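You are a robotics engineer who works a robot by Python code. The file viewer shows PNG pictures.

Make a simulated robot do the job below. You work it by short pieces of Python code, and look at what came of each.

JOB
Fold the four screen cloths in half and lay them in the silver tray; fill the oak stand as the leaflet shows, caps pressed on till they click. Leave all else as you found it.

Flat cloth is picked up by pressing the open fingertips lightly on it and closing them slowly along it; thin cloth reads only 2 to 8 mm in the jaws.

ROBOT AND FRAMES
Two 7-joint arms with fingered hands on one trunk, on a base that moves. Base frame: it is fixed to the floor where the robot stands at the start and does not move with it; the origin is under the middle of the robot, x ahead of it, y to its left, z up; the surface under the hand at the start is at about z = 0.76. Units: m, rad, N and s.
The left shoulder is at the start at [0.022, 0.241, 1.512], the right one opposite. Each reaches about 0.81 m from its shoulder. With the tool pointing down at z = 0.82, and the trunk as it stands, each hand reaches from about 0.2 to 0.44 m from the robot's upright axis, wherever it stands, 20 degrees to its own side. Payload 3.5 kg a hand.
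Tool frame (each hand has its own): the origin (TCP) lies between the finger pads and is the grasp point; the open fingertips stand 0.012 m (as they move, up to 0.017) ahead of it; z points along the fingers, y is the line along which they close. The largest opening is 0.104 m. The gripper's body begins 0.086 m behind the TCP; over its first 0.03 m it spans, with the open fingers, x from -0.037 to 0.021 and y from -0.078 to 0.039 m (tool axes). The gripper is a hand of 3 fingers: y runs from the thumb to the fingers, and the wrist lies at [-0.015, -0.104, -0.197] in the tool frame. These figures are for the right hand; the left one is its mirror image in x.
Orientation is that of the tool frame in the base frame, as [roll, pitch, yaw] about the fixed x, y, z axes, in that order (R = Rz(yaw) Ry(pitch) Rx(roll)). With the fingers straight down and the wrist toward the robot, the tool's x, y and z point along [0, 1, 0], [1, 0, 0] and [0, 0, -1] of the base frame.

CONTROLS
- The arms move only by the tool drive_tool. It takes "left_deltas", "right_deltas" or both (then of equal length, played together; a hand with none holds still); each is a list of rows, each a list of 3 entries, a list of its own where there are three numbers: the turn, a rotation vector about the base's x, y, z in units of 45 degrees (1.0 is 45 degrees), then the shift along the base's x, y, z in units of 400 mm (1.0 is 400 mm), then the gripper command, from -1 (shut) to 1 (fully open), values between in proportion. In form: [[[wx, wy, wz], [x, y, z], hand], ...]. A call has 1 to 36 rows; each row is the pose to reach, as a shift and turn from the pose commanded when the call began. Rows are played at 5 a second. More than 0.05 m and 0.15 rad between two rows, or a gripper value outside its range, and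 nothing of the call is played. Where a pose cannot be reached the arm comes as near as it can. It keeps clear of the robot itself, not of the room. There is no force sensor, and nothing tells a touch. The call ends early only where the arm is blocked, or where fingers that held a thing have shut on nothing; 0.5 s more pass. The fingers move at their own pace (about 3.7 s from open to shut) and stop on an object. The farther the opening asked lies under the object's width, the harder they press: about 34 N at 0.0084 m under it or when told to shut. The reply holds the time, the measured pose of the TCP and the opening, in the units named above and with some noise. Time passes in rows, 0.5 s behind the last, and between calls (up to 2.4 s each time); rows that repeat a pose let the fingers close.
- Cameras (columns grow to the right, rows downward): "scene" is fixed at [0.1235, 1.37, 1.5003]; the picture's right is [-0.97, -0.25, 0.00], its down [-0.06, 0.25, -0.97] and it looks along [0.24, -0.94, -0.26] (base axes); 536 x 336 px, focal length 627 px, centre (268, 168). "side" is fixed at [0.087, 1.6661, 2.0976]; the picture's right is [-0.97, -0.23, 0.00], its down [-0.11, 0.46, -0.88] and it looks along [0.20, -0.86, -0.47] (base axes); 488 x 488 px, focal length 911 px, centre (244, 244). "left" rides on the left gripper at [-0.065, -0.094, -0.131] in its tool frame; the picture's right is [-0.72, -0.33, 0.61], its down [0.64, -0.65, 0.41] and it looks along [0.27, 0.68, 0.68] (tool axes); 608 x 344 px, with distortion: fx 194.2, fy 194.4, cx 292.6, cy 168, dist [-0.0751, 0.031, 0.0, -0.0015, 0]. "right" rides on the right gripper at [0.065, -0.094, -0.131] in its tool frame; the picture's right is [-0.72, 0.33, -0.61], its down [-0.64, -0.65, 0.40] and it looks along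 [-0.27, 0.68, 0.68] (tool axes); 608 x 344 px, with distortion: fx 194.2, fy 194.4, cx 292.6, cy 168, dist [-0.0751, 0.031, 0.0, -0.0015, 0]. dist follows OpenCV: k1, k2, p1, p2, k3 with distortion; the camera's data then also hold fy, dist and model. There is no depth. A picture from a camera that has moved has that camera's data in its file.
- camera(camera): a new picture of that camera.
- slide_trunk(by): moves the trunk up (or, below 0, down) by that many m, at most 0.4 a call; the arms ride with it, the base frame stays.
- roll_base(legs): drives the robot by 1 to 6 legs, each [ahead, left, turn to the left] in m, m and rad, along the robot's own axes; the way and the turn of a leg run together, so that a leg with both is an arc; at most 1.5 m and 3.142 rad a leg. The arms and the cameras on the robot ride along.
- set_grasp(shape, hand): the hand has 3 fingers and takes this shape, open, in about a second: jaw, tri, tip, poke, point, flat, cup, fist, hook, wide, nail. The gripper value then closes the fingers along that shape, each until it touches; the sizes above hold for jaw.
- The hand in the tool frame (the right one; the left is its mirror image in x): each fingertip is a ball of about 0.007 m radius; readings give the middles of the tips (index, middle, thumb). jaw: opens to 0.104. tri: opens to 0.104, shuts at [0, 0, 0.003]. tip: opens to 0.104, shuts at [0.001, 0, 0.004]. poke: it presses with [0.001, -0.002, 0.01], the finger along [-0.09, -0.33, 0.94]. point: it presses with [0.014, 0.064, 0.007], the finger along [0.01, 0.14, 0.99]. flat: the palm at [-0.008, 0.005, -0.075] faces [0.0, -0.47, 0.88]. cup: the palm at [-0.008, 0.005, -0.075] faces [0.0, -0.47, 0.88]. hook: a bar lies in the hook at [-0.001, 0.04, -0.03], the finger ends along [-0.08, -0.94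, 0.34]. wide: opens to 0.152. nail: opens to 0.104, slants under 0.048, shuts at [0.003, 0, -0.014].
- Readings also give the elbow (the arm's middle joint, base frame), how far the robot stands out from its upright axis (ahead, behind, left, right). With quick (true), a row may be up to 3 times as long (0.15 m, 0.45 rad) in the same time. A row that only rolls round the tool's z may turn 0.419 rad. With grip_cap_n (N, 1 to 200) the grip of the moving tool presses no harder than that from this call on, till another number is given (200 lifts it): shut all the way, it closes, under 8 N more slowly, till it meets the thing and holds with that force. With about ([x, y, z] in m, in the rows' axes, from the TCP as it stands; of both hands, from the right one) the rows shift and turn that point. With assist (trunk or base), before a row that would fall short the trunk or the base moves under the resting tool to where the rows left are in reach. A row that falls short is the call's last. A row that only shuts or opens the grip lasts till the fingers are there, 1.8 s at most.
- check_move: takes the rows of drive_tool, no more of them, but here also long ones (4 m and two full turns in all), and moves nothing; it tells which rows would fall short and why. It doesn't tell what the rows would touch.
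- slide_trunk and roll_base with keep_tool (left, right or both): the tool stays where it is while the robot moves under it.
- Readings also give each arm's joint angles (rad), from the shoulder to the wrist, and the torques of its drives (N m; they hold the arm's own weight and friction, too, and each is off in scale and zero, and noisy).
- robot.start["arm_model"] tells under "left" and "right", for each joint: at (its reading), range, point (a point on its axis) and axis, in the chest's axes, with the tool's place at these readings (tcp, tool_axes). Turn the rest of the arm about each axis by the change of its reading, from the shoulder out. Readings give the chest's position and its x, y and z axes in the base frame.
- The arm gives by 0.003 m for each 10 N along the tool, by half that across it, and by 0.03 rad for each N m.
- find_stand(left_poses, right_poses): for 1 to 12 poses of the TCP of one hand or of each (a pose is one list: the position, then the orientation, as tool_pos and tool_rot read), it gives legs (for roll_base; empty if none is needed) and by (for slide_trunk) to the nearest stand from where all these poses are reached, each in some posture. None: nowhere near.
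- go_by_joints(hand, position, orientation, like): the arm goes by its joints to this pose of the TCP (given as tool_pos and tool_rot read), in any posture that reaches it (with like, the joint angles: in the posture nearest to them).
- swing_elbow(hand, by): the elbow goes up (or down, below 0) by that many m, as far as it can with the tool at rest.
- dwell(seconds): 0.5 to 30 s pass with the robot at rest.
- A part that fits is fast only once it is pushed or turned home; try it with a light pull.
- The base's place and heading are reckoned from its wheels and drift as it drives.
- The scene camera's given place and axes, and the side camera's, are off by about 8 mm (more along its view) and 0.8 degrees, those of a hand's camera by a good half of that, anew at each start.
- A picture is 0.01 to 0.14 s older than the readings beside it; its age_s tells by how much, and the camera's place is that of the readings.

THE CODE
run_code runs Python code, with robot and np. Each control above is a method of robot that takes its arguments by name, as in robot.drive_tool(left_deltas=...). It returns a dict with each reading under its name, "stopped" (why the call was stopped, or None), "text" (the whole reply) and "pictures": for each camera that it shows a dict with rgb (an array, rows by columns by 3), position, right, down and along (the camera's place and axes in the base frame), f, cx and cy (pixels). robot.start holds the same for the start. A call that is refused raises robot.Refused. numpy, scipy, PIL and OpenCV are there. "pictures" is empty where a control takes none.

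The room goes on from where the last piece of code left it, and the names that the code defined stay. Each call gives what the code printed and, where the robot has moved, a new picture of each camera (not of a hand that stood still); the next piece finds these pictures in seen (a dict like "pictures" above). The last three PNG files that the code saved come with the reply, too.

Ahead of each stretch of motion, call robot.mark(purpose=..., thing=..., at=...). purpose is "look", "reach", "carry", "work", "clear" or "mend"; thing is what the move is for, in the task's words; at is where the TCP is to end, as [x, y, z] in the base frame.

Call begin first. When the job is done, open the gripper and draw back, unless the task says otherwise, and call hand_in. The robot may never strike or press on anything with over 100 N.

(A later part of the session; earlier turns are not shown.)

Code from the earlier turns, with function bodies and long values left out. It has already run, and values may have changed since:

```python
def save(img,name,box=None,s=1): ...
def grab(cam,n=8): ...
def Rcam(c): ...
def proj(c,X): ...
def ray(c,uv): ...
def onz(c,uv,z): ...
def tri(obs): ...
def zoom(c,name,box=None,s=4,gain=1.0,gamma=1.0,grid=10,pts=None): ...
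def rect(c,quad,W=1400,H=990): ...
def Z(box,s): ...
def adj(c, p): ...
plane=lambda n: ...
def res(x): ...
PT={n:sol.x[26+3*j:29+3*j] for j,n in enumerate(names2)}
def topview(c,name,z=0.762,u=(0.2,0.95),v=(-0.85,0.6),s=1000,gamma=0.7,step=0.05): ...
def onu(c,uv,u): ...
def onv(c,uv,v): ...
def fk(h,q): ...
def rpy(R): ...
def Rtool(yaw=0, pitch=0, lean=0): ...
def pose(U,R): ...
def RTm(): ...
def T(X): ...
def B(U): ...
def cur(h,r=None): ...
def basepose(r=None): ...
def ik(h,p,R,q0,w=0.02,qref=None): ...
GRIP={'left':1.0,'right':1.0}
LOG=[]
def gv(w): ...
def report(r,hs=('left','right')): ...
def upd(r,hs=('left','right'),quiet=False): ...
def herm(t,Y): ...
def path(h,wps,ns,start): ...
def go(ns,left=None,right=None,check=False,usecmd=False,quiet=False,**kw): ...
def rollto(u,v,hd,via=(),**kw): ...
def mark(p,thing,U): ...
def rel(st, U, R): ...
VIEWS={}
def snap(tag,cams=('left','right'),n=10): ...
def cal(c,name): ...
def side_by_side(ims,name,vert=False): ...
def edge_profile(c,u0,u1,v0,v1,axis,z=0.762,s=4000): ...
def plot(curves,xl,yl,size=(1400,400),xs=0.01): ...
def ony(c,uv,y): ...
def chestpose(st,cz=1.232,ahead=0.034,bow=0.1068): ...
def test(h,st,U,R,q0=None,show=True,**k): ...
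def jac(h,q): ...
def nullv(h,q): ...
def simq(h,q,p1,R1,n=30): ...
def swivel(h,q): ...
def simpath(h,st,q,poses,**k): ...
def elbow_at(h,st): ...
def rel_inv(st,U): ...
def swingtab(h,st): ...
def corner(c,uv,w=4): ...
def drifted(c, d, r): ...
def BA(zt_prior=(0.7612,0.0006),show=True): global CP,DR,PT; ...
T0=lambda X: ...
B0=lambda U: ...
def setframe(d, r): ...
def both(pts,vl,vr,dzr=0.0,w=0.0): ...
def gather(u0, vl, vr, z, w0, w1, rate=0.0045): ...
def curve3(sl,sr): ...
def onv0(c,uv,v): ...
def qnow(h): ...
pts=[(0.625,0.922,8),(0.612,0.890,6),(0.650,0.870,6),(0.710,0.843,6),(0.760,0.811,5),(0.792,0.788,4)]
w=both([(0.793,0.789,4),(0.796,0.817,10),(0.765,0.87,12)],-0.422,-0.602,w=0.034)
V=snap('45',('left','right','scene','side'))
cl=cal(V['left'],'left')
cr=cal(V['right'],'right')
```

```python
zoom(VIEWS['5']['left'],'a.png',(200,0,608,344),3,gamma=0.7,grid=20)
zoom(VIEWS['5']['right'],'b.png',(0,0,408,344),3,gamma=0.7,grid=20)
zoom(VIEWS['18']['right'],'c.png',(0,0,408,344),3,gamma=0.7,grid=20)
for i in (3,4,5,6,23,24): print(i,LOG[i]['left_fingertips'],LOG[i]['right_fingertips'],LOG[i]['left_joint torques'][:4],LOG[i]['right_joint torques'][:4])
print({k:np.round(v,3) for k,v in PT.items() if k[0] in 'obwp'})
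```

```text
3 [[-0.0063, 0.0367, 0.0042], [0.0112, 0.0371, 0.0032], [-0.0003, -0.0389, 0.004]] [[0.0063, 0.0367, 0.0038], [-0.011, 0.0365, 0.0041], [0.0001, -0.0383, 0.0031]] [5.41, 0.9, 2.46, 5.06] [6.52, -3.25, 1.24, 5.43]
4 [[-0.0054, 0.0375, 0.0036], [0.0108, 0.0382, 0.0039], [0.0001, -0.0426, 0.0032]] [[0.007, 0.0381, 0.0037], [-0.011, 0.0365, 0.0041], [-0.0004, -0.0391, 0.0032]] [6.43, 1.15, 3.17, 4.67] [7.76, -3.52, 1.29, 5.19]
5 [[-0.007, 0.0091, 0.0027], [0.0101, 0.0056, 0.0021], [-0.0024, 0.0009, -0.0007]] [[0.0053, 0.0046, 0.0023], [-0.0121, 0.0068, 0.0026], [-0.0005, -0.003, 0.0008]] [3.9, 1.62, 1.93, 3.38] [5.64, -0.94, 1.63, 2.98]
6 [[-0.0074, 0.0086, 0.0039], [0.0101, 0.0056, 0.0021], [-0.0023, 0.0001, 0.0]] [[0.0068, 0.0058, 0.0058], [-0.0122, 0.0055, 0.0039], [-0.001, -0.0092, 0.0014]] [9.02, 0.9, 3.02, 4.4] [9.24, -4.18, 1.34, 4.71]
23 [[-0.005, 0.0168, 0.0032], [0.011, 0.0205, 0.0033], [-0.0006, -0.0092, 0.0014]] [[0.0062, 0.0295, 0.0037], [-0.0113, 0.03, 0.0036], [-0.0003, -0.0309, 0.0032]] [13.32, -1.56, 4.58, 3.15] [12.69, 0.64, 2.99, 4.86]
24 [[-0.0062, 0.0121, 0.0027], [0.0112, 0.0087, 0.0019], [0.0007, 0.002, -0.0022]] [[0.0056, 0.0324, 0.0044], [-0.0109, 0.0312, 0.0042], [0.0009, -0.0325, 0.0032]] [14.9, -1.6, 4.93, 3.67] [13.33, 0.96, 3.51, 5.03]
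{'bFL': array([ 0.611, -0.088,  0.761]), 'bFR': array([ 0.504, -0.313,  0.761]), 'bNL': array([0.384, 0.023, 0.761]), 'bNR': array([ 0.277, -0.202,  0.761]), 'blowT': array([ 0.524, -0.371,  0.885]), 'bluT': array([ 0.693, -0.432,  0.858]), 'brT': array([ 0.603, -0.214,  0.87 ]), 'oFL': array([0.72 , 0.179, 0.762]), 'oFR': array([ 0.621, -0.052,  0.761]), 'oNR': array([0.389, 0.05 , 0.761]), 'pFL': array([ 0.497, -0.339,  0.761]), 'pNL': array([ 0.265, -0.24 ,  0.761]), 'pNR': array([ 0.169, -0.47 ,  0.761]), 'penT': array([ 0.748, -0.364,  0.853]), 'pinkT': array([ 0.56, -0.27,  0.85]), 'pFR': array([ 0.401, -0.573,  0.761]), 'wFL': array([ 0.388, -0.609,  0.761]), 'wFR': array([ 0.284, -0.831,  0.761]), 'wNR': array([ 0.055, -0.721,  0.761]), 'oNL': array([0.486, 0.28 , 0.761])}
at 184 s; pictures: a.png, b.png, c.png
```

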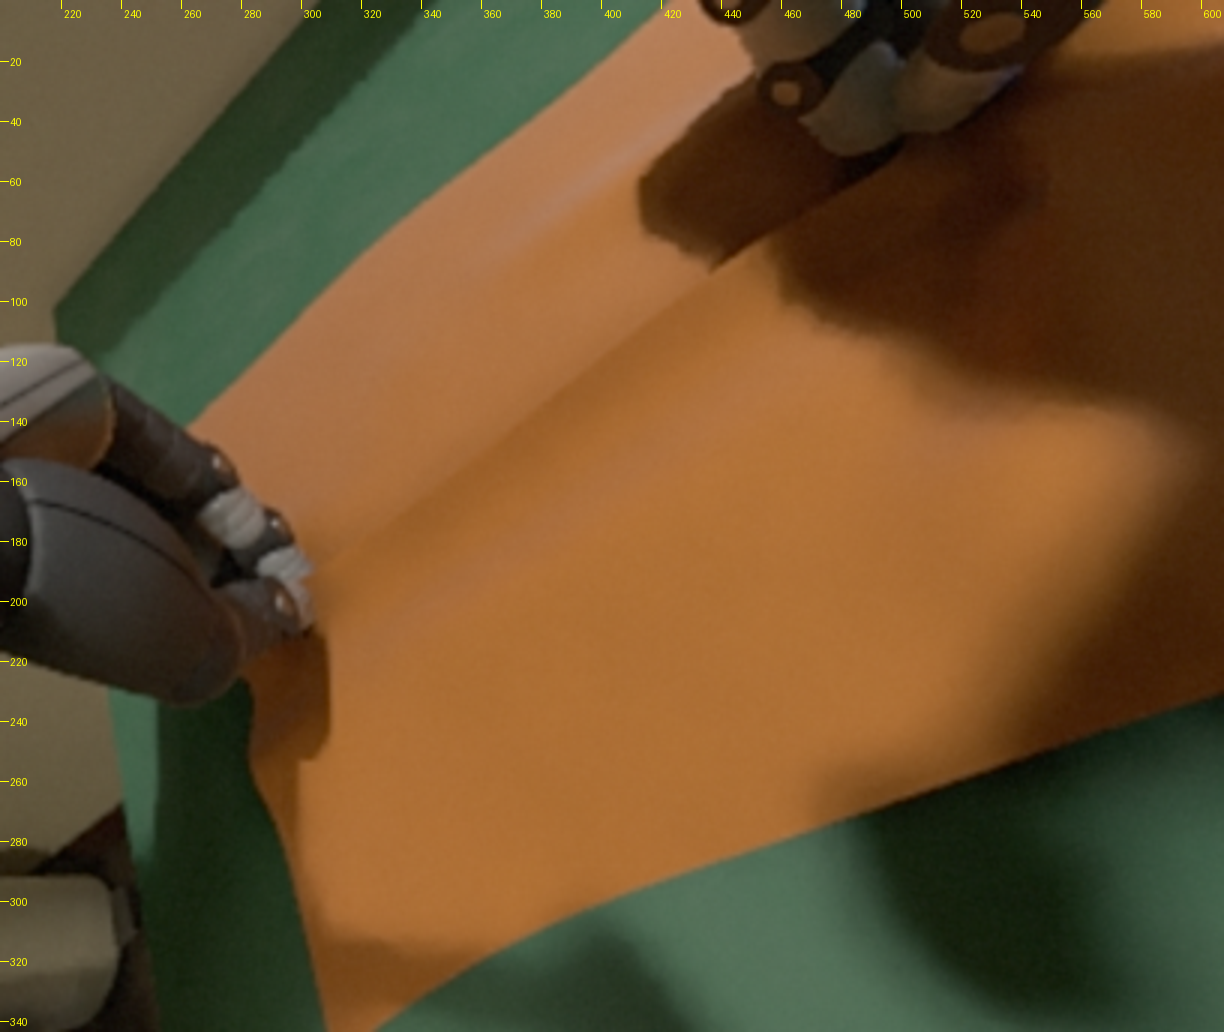

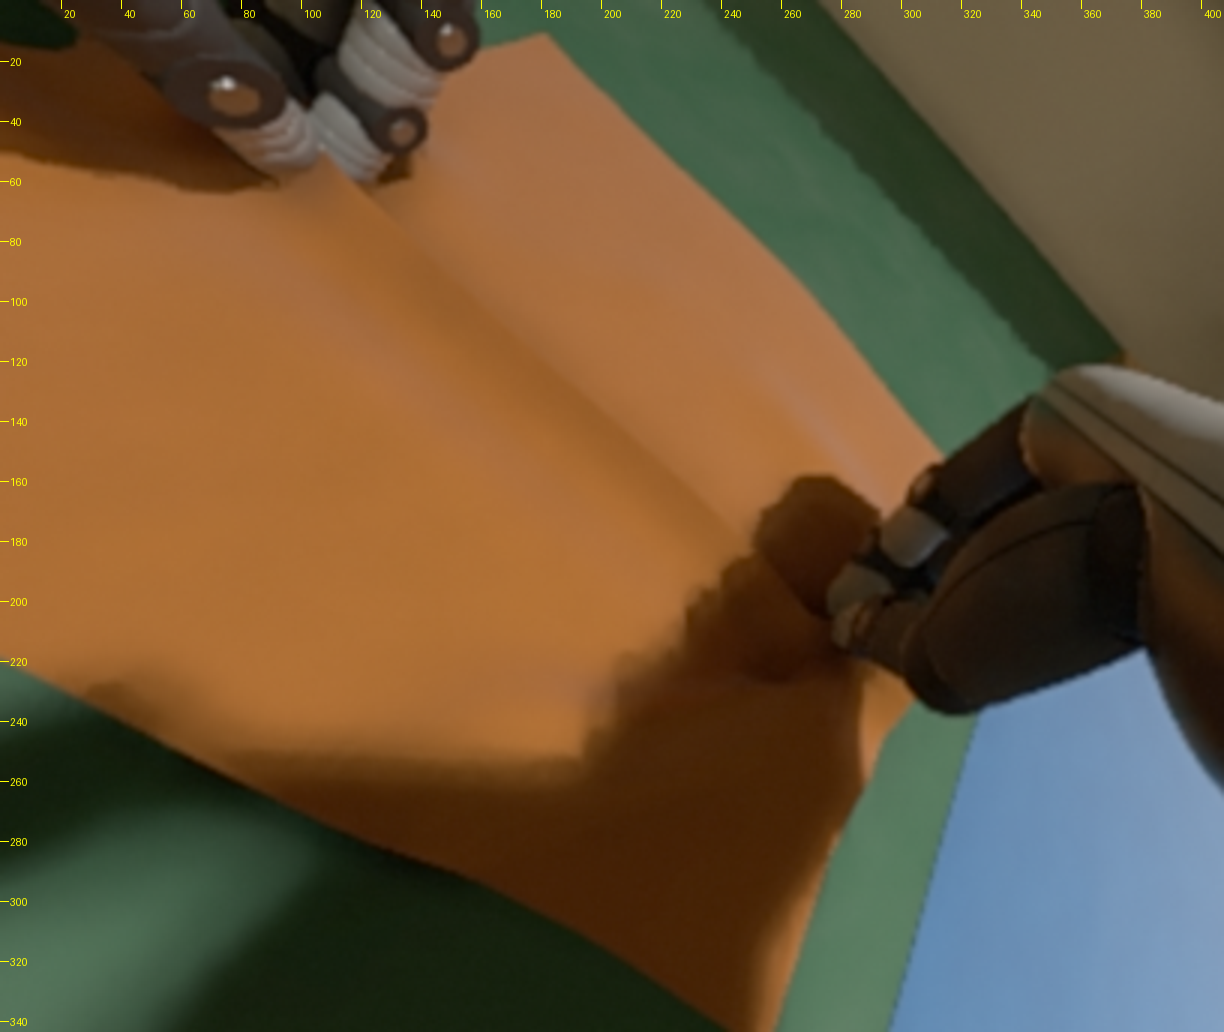

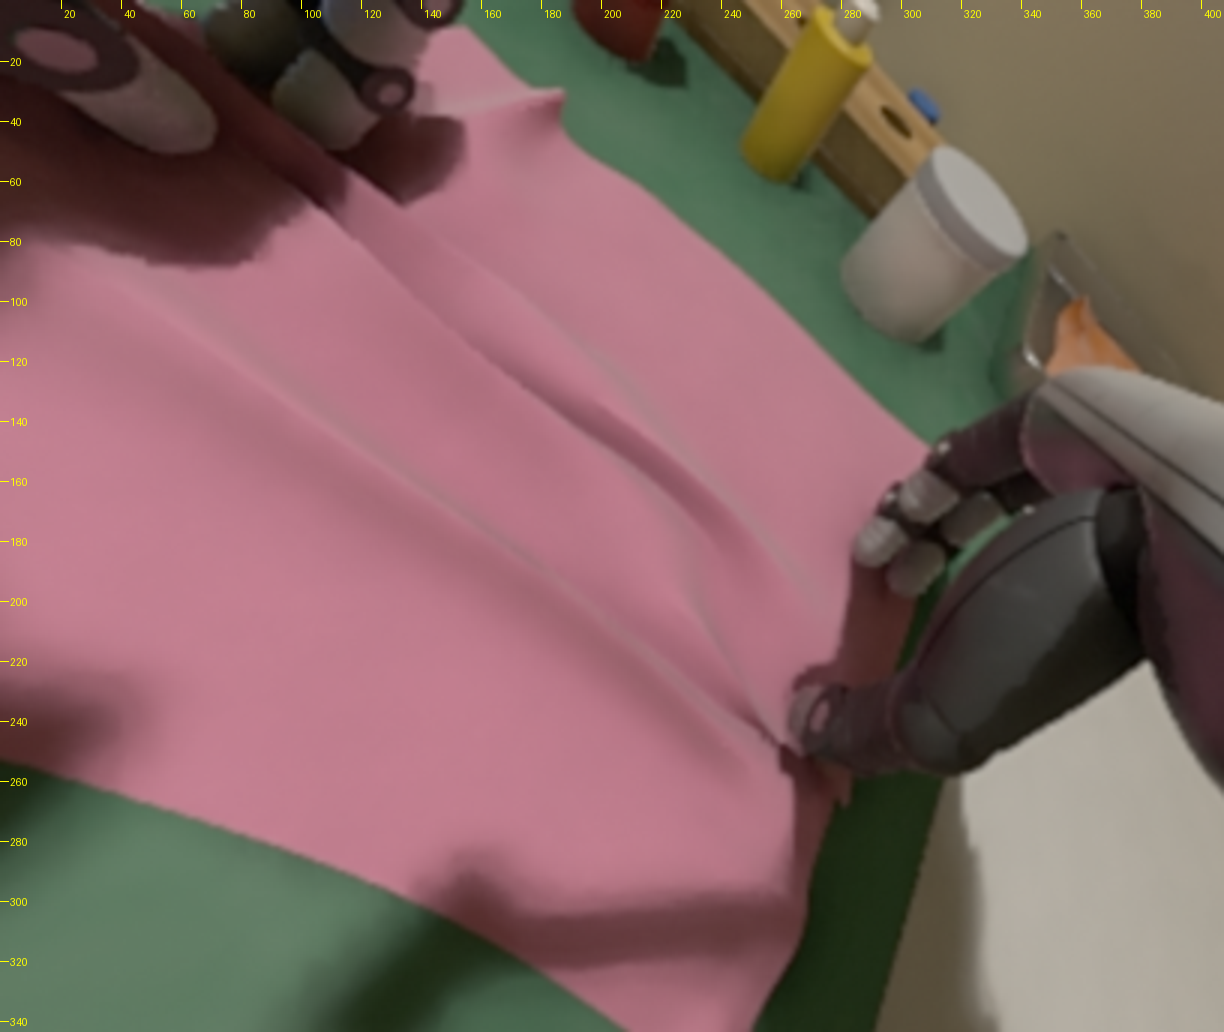

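```python
mark('reach','blue screen cloth',[0.465,0.04,0.772])
rollto(-0.04,0.305,-20,via=[(-0.03,-0.18,-20)])
V=snap('46',('left','right','scene','side'))
cl=cal(V['left'],'left'); cr=cal(V['right'],'right')
side_by_side([topview(cl,None,z=0.7615,u=(0.3,0.9),v=(-0.2,0.25),s=1400,gamma=0.7),topview(cr,None,z=0.7615,u=(0.3,0.9),v=(-0.2,0.25),s=1400,gamma=0.7)],'a.png')
```

```text
t 188.7 stopped None base [ -0.049   0.293 -18.073] chest z 1.2318 out [0.7, 0.24, 0.31, 0.37]
  left [0.5096 0.1347 0.8698] z-axis [ 0.208  0.    -0.978] y-axis [0.978 0.026 0.208] w 0.0322 elbow [0.344 0.421 1.092] q [ 1.21  0.12 -1.56  1.35  0.26 -1.5   1.71] 
     tips [[-0.006, 0.0245, 0.0043], [0.0111, 0.0235, 0.004], [0.001, -0.0245, 0.0034]] tau [17.28, -0.94, 6.21, 2.3, -0.83, -0.03, 0.0]
  right [ 0.5137 -0.0456  0.8701] z-axis [ 0.203 -0.    -0.979] y-axis [0.979 0.022 0.203] w 0.0338 elbow [ 0.095 -0.073  1.001] q [ 0.71  0.24 -0.47  1.36  0.4  -0.96  0.07] 
     tips [[0.006, 0.0242, 0.0039], [-0.0108, 0.0237, 0.0047], [-0.0002, -0.0238, 0.0033]] tau [13.97, 0.36, 3.31, 5.75, -0.01, 0.75, 0.1]
at 189 s; pictures: scene, right, left, side, a.png
```

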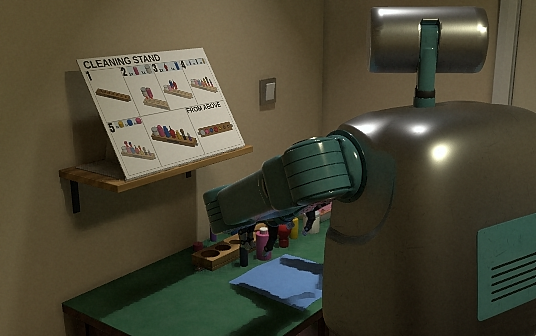

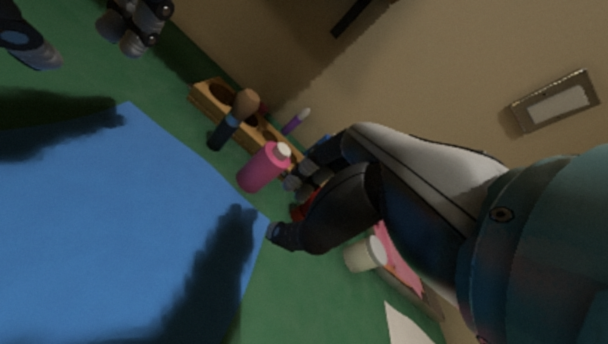

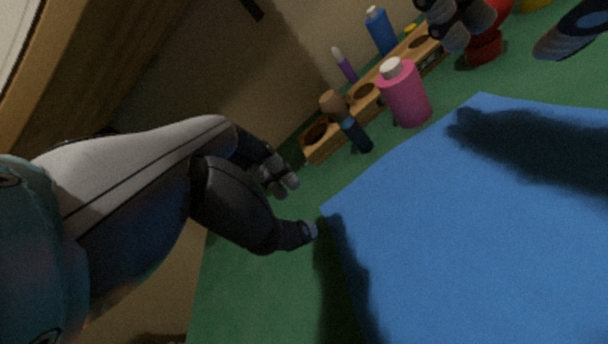

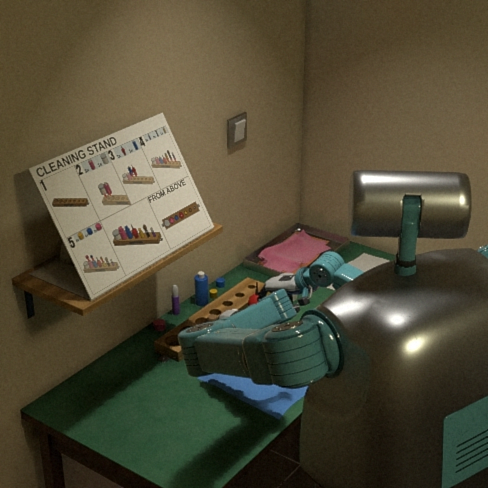

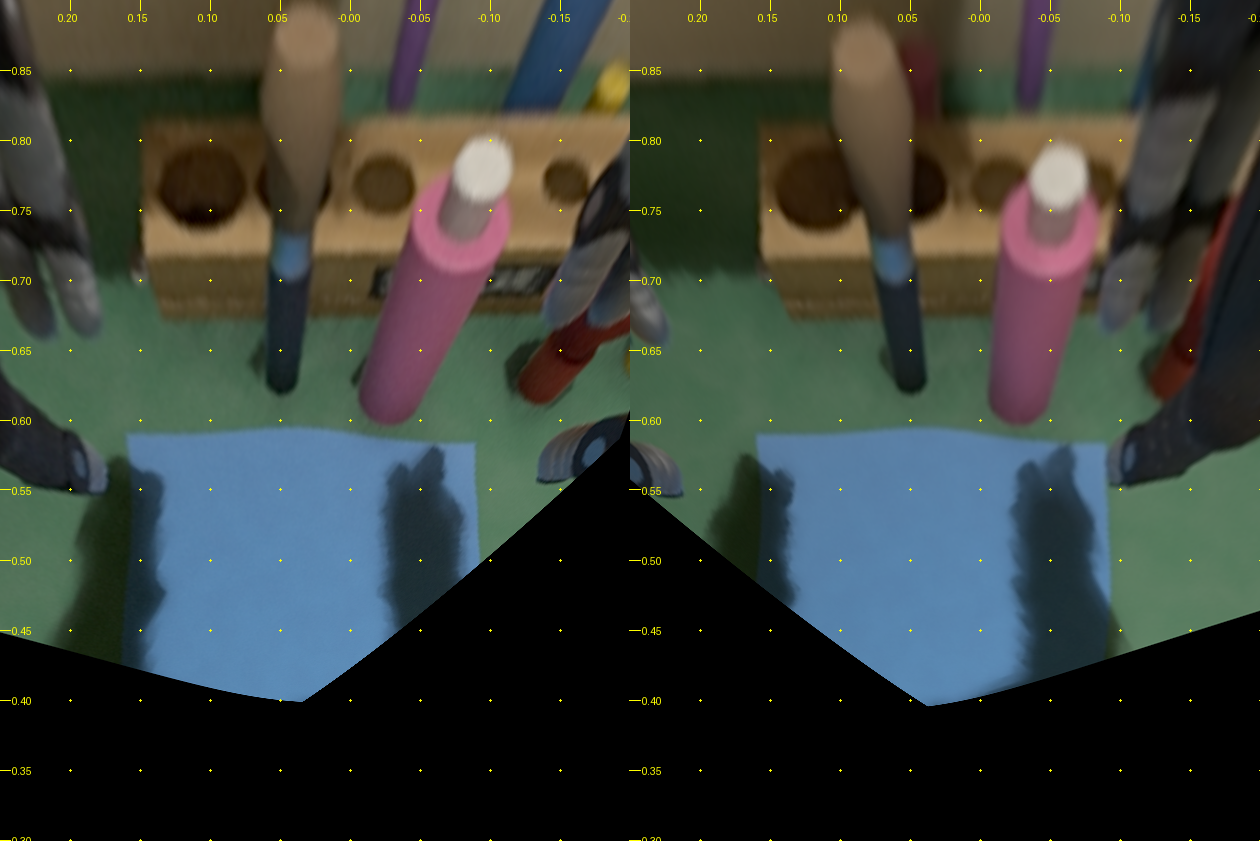

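```python
mark('reach','blue screen cloth',[0.459,-0.060,0.782])
Rb_=Rtool(-1.5,0)
go([4,4],left=[([0.475,0.134,0.822],Rtool(-1,4),0.060),([0.4635,0.133,0.784],Rb_,0.078)],right=[([0.472,-0.056,0.822],Rtool(-1,4),0.060),([0.459,-0.060,0.784],Rb_,0.078)])
V=snap('47',('left','right'))
cl=cal(V['left'],'left'); cr=cal(V['right'],'right')
side_by_side([topview(cl,None,z=0.7615,u=(0.3,0.65),v=(-0.14,0.22),s=1800,gamma=0.7),topview(cr,None,z=0.7615,u=(0.3,0.65),v=(-0.14,0.22),s=1800,gamma=0.7)],'a.png')
```

```text
t 190.7 stopped None base [ -0.049   0.294 -18.073] chest z 1.2316 out [0.66, 0.24, 0.3, 0.38]
  left [0.4635 0.1332 0.7839] z-axis [ 0.002  0.004 -1.   ] y-axis [ 1.    -0.024  0.002] w 0.0787 elbow [0.322 0.416 1.06 ] q [ 1.08  0.08 -1.57  1.22  0.35 -1.35  1.66] 
     tips [[-0.0065, 0.0459, 0.0043], [0.011, 0.0462, 0.004], [-0.0002, -0.0469, 0.0027]] tau [15.73, -1.38, 5.36, 2.86, -0.76, -0.01, 0.03]
  right [ 0.4589 -0.0594  0.7841] z-axis [ 0.006  0.002 -1.   ] y-axis [ 1.    -0.022  0.006] w 0.0766 elbow [ 0.073 -0.072  0.986] q [ 0.63  0.26 -0.48  1.27  0.4  -1.    0.08] 
     tips [[0.0071, 0.0448, 0.0047], [-0.0107, 0.0453, 0.0046], [0.0001, -0.0464, 0.0033]] tau [12.75, 0.28, 3.15, 5.81, 0.0, 0.56, 0.1]
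at 191 s; pictures: scene, right, left, side, a.png
```

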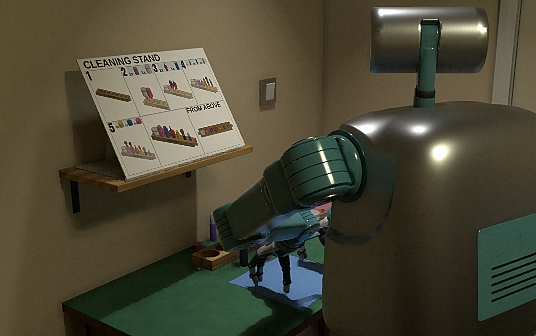

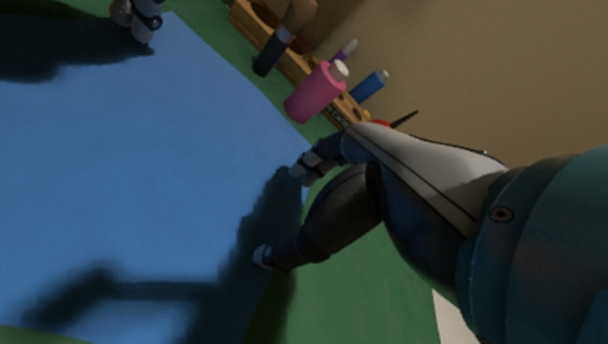

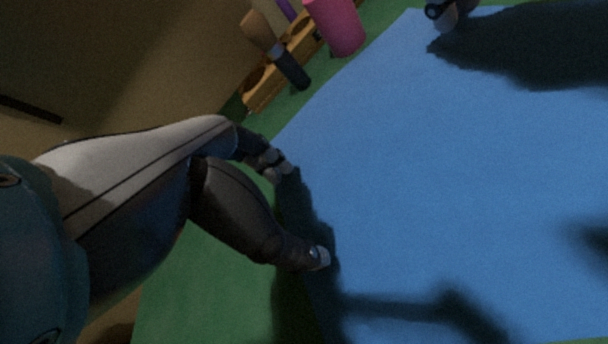

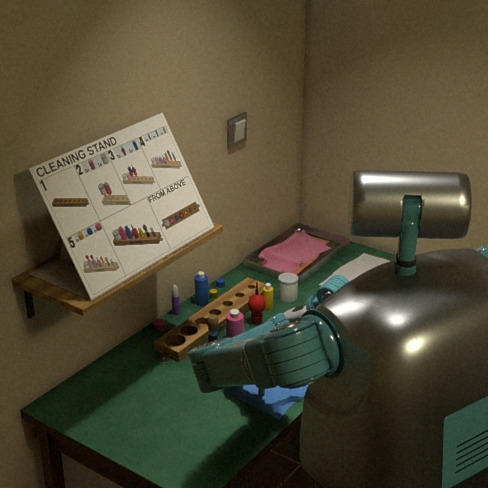

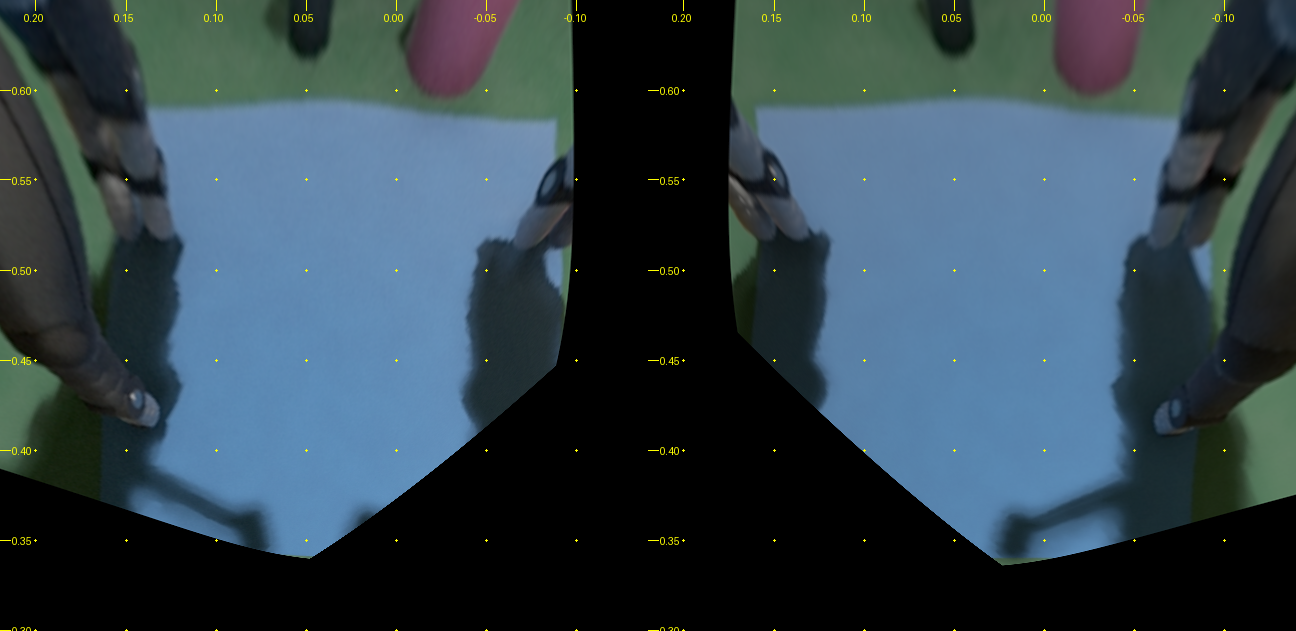

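```python
def gather2(PL,PR,R,w0,w1,rate=0.0045,first=True):
    for k in range(4):
        n=max(1,int(round((w0-w1)/rate)))
        r=go([3 if first else 1,n],left=[(PL,R,w0),(None,None,w1)],right=[(PR,R,w0),(None,None,w1)]); first=False
        if r['stopped'] is None or 'left the tool' not in r['stopped']: return r
        w0=min(r['left_gripper_width'],r['right_gripper_width'],w0); GRIP['left']=GRIP['right']=gv(w0)
        if w0<=w1+0.003: return r
    return r
PL=np.array([0.464,0.133,0.770]); PR=np.array([0.4585,-0.060,0.770])
mark('work','blue screen cloth',PR)
gather2(PL,PR,Rb_,0.078,0.048)
V=snap('48',('left','right'))
zoom(V['left'],'a.png',(200,0,608,344),3,gamma=0.6,grid=20)
zoom(V['right'],'b.png',(0,0,408,344),3,gamma=0.6,grid=20)
cl=cal(V['left'],'left'); cr=cal(V['right'],'right')
side_by_side([topview(cl,None,z=0.7615,u=(0.3,0.65),v=(-0.14,0.22),s=1800,gamma=0.7),topview(cr,None,z=0.7615,u=(0.3,0.65),v=(-0.14,0.22),s=1800,gamma=0.7)],'c.png')
```

```text
t 196.8 stopped None base [ -0.049   0.294 -18.073] chest z 1.2317 out [0.66, 0.24, 0.3, 0.37]
  left [0.465  0.1331 0.7719] z-axis [ 0.002 -0.003 -1.   ] y-axis [ 1.    -0.024  0.002] w 0.0347 elbow [0.318 0.413 1.055] q [ 1.06  0.07 -1.57  1.17  0.34 -1.31  1.66] 
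     tips [[-0.0064, 0.0222, 0.004], [0.0114, 0.0271, 0.0041], [0.0004, -0.0219, 0.0019]] tau [12.73, -1.65, 4.25, 2.65, 0.43, 0.0, -0.06]
  right [ 0.4587 -0.0601  0.7717] z-axis [-0.001 -0.005 -1.   ] y-axis [ 1.    -0.031 -0.   ] w 0.0518 elbow [ 0.075 -0.068  0.985] q [ 0.63  0.25 -0.49  1.23  0.38 -0.96  0.08] 
     tips [[0.0059, 0.0324, 0.0037], [-0.0108, 0.0328, 0.0024], [0.0, -0.0351, 0.0032]] tau [11.06, 0.82, 2.23, 4.13, -0.04, 0.26, 0.05]
at 197 s; pictures: scene, right, left, side, a.png, b.png, c.png
```

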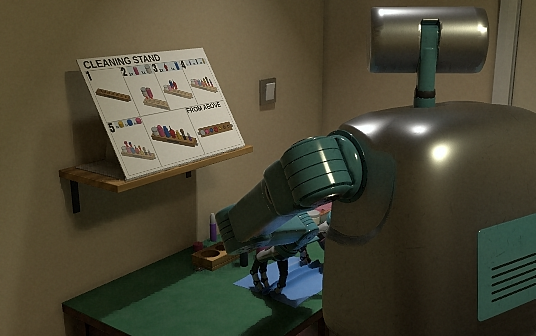

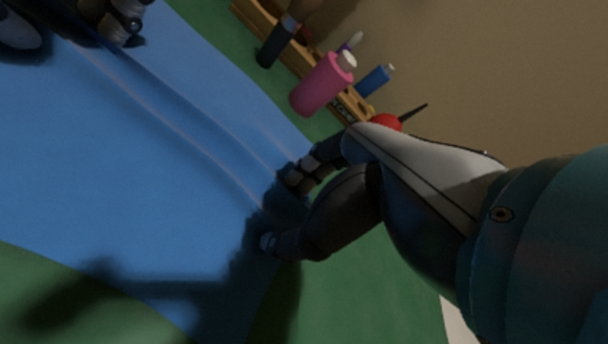

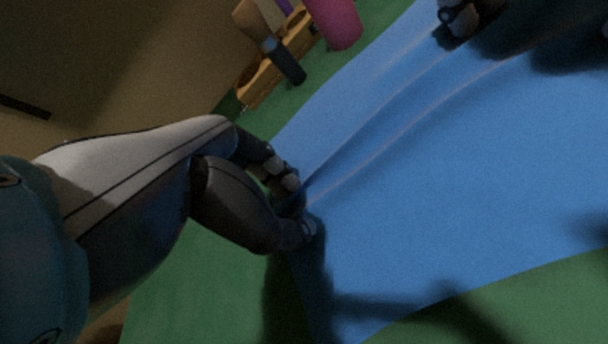

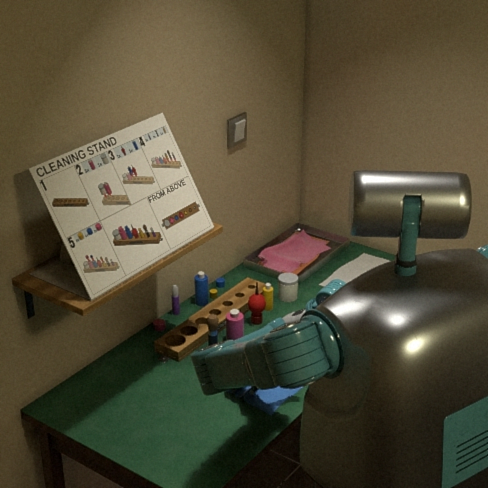

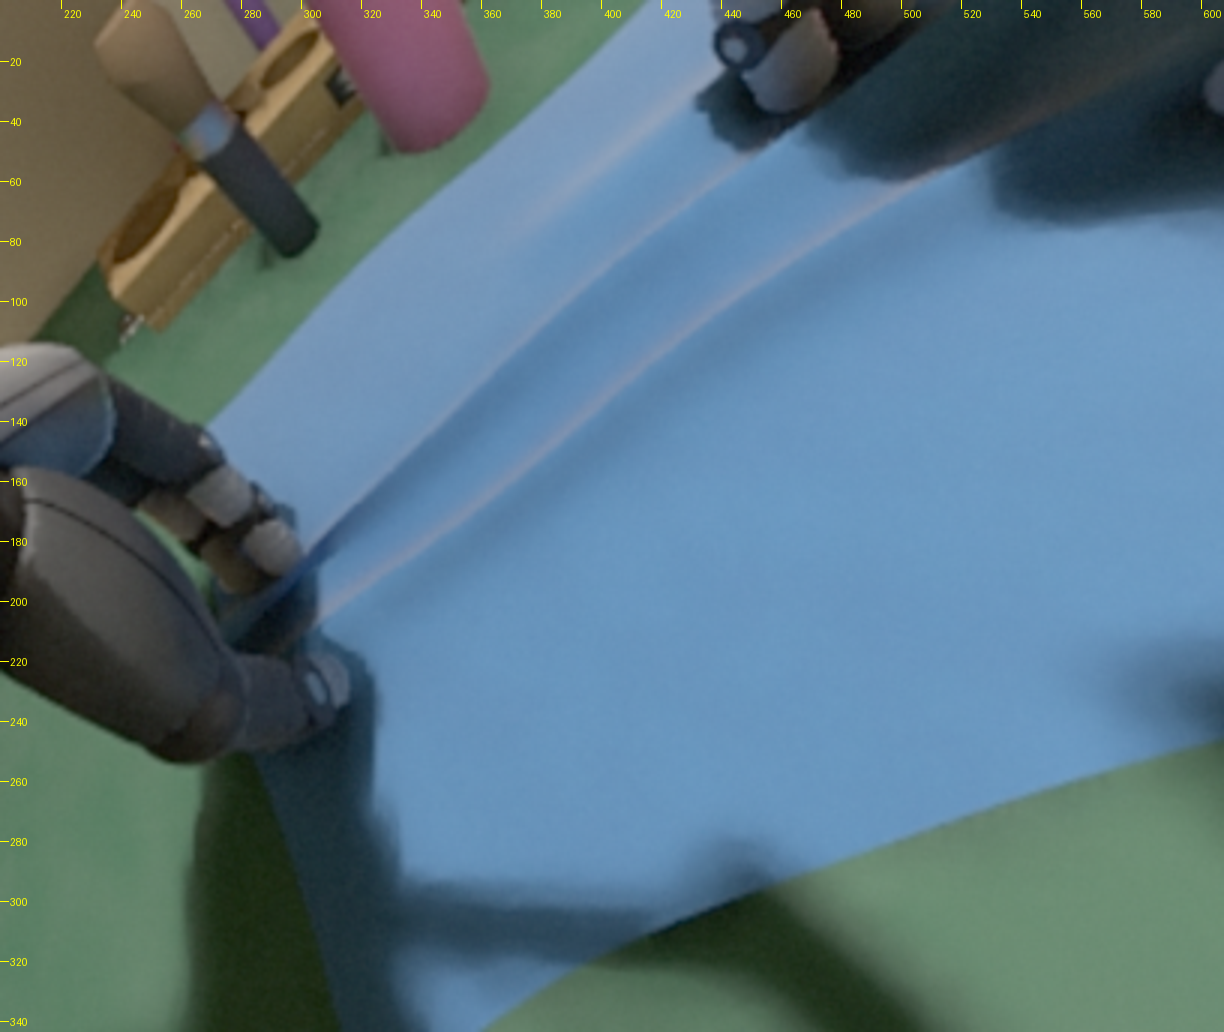

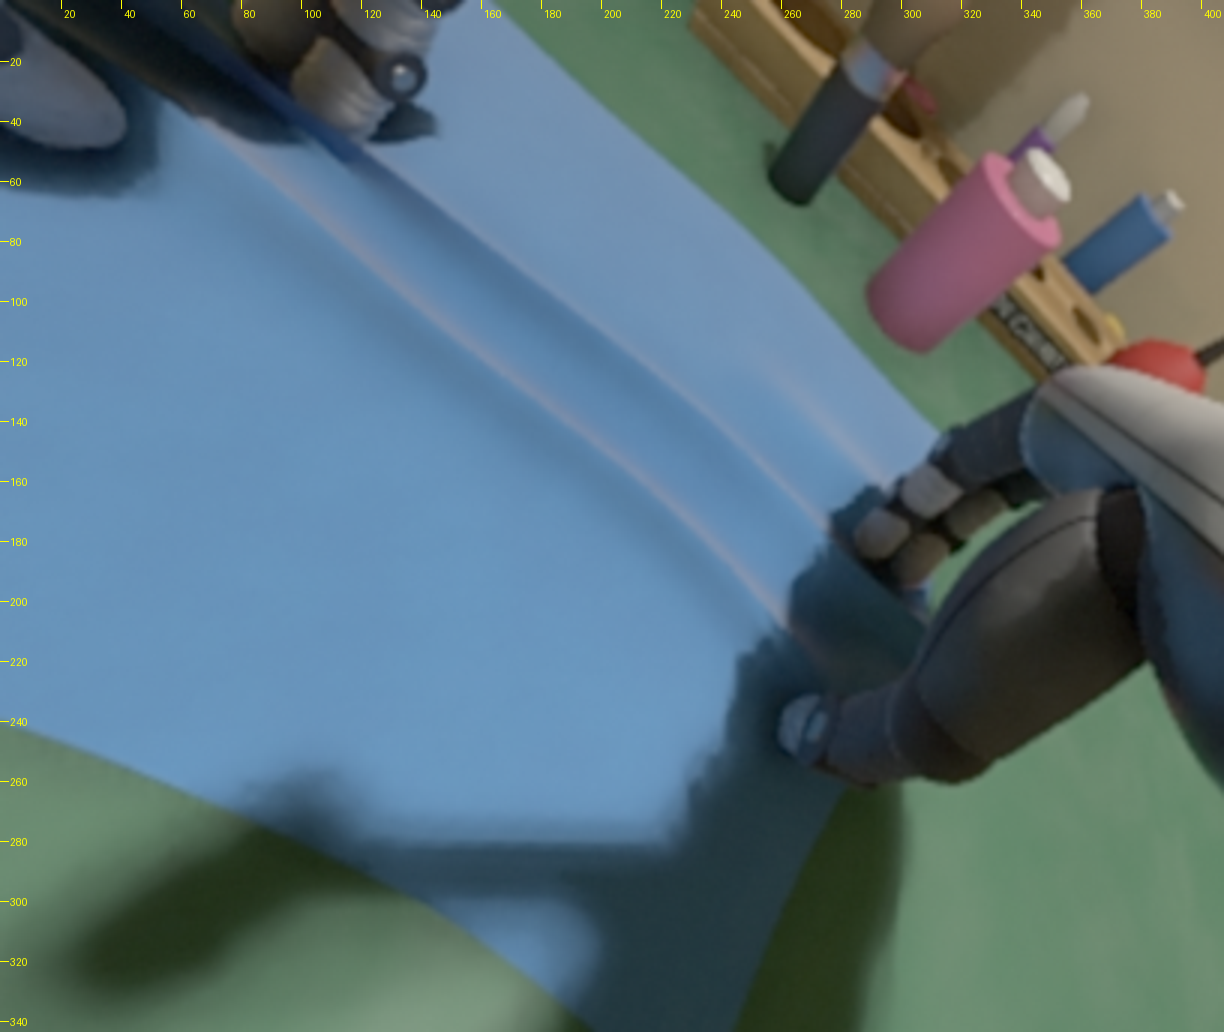

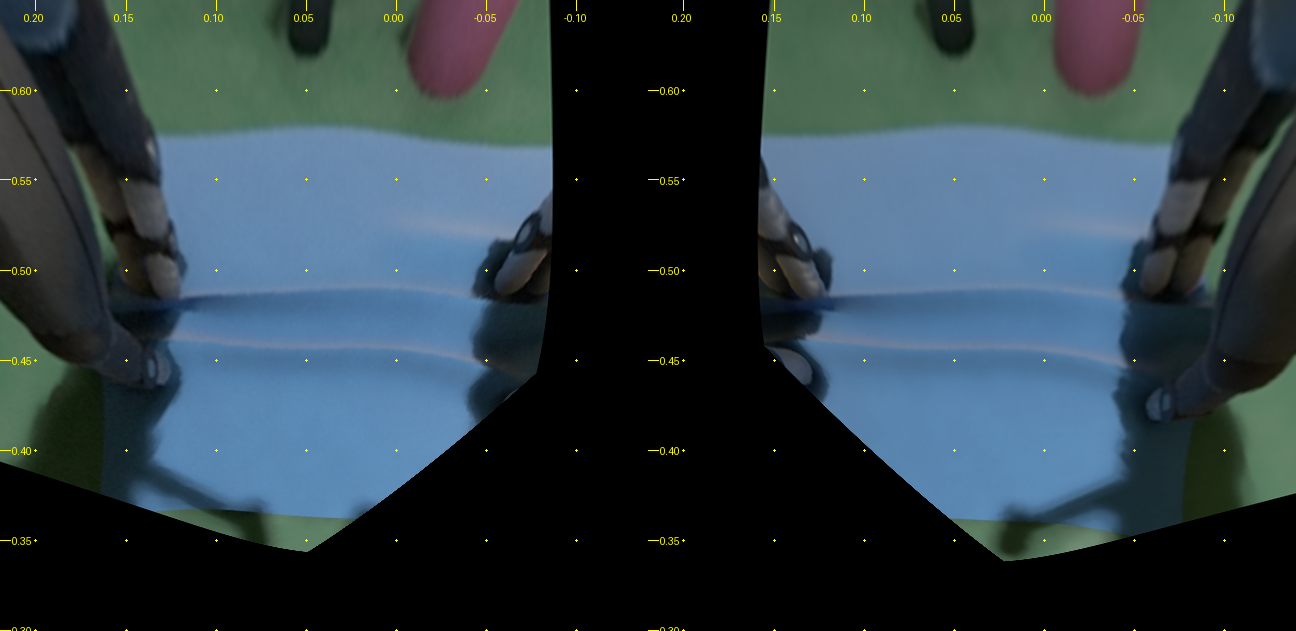

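```python
PL=np.array([0.4655,0.133,0.7712]); PR=np.array([0.4585,-0.060,0.7712])
GRIP['left']=gv(0.036)
r=go([4,6,3],left=[(PL,Rb_,0.030),(PL,Rb_,0.0),(PL,Rb_,0.0)],right=[(PR,Rb_,0.030),(PR,Rb_,0.0),(PR,Rb_,0.0)])
V=snap('49',('left','right'))
zoom(V['left'],'a.png',(200,0,608,344),3,gamma=0.6,grid=20)
zoom(V['right'],'b.png',(0,0,408,344),3,gamma=0.6,grid=20)
```

```text
t 200.2 stopped None base [ -0.049   0.294 -18.073] chest z 1.2317 out [0.64, 0.24, 0.3, 0.37]
  left [0.4642 0.1308 0.7718] z-axis [ 0.003 -0.007 -1.   ] y-axis [ 0.999 -0.033  0.004] w 0.0043 elbow [0.317 0.413 1.055] q [ 1.06  0.07 -1.57  1.17  0.33 -1.3   1.65] 
     tips [[-0.0073, 0.0074, 0.0028], [0.012, 0.009, 0.0018], [0.0015, 0.0008, -0.0005]] tau [12.47, 0.41, 3.64, 1.62, 0.19, -0.64, -0.21]
  right [ 0.4587 -0.0584  0.772 ] z-axis [-0.003  0.005 -1.   ] y-axis [ 1.    -0.02  -0.004] w 0.0071 elbow [ 0.076 -0.069  0.986] q [ 0.63  0.25 -0.49  1.22  0.4  -0.96  0.06] 
     tips [[0.0046, 0.0108, 0.0024], [-0.0097, 0.0097, 0.0034], [0.0007, -0.0043, -0.0001]] tau [10.67, 2.37, 2.77, 2.72, -0.55, 0.01, -0.19]
at 200 s; pictures: scene, right, left, side, a.png, b.png
```

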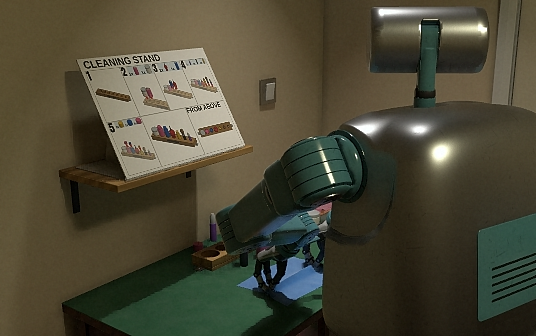

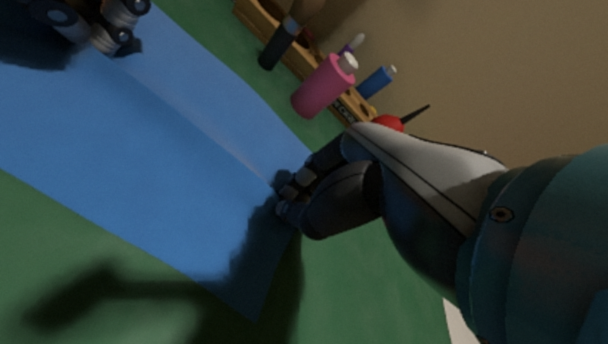

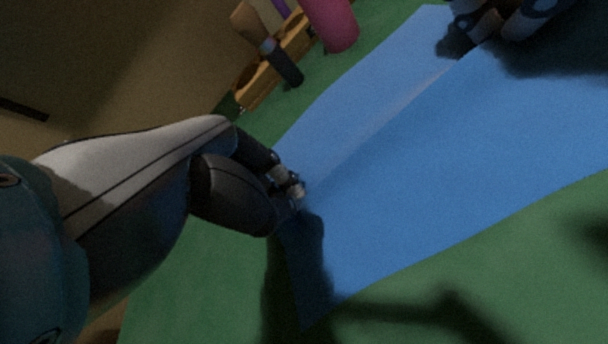

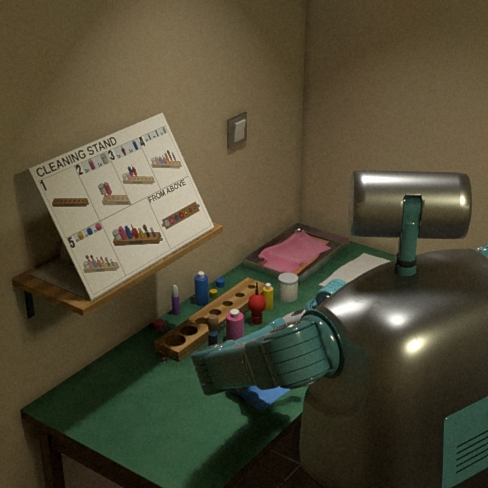

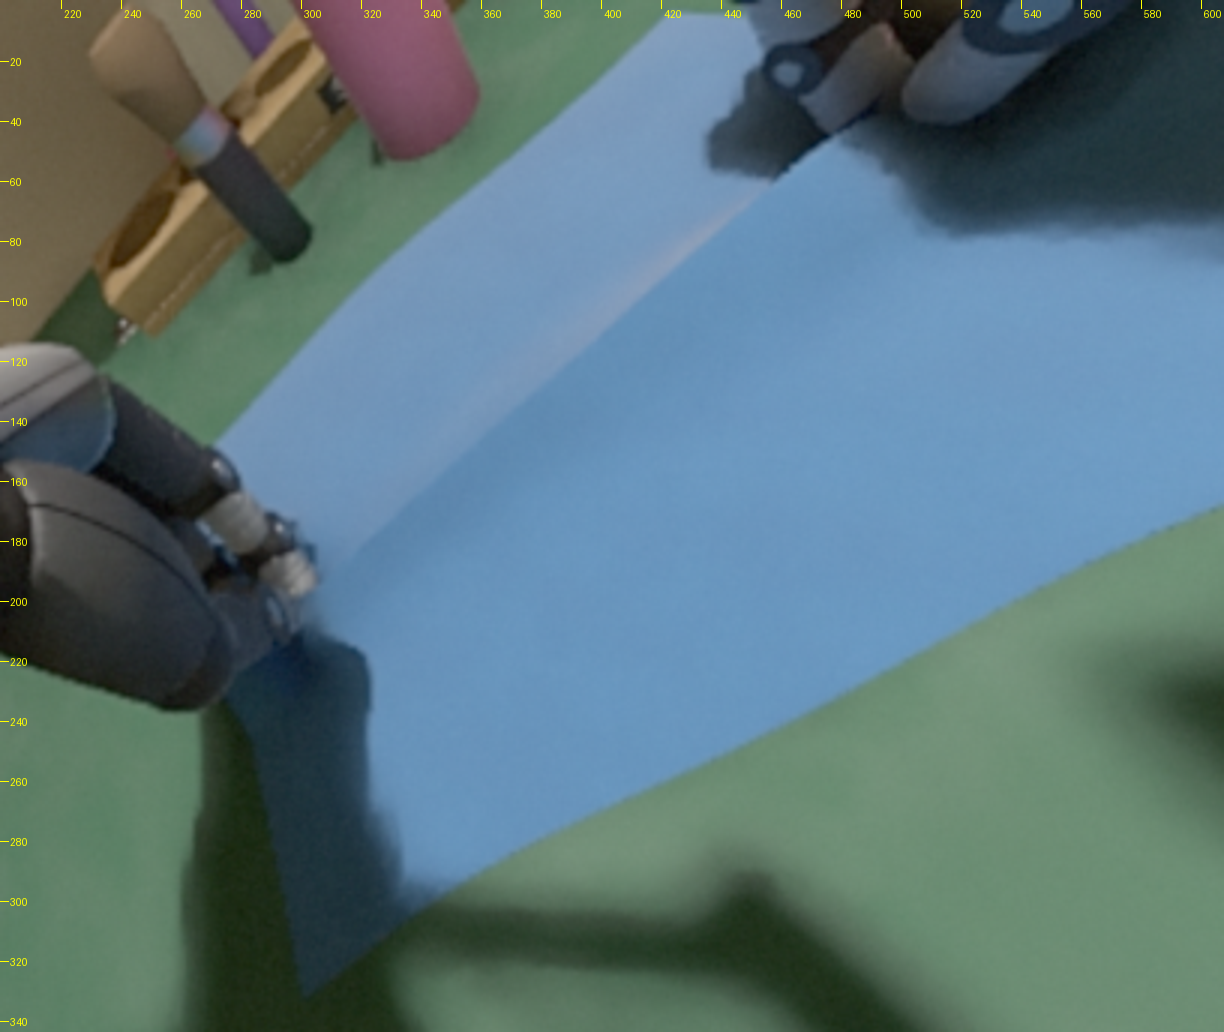

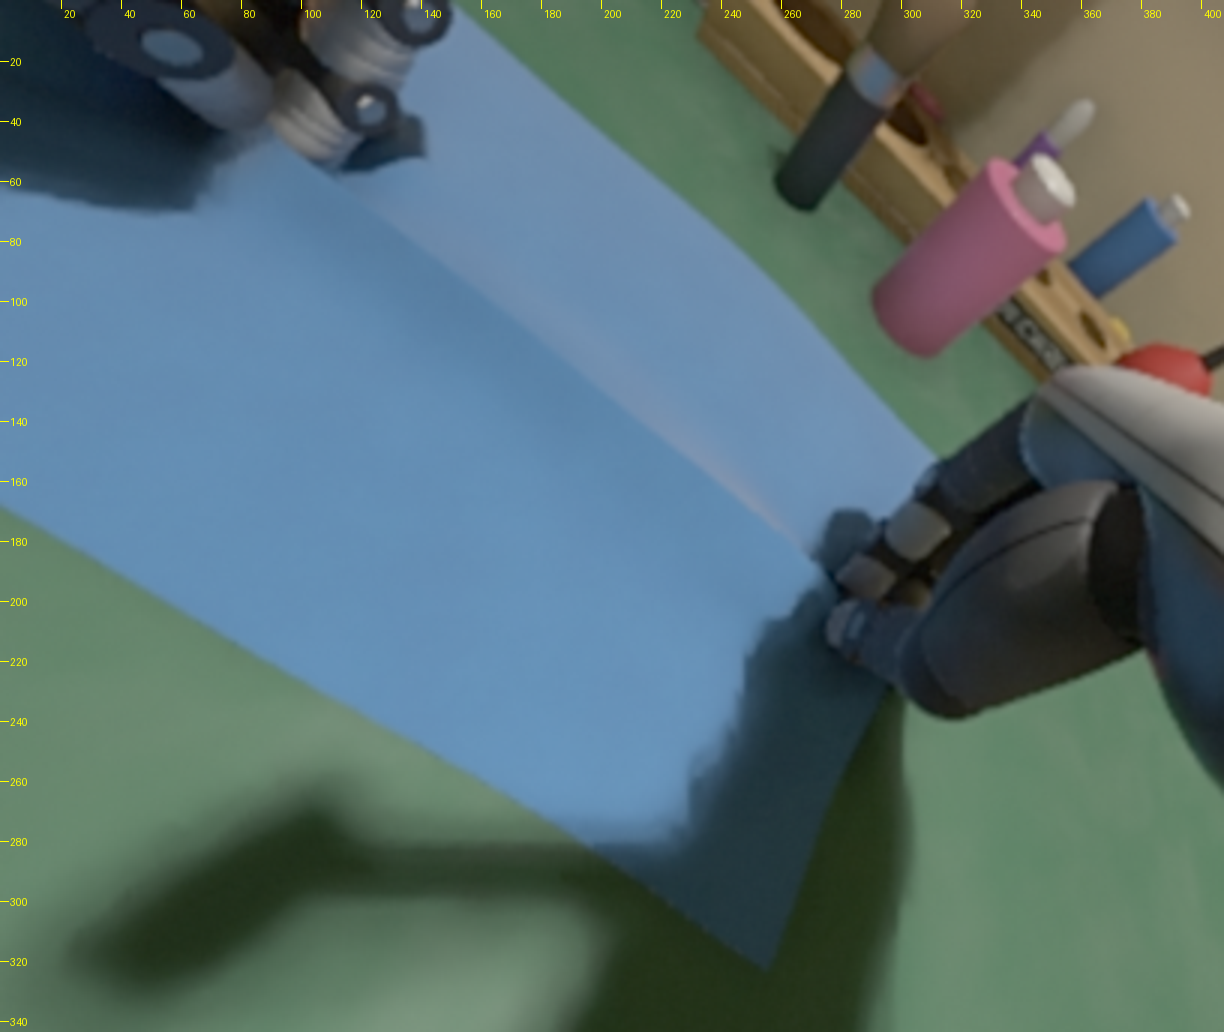

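```python
cl=cal(V['left'],'left'); cr=cal(V['right'],'right')
side_by_side([topview(cl,None,z=0.7615,u=(0.3,0.65),v=(-0.14,0.22),s=1800,gamma=0.7),topview(cr,None,z=0.7615,u=(0.3,0.65),v=(-0.14,0.22),s=1800,gamma=0.7)],'c.png')
V=snap('49b',('left','right','scene'),20)
zoom(V['left'],'a.png',(240,140,360,260),9,gamma=0.5,grid=10)
zoom(V['scene'],'b.png',(225,250,330,320),10,gamma=0.6,grid=10)
```

```text
at 200 s; pictures: c.png, a.png, b.png
```

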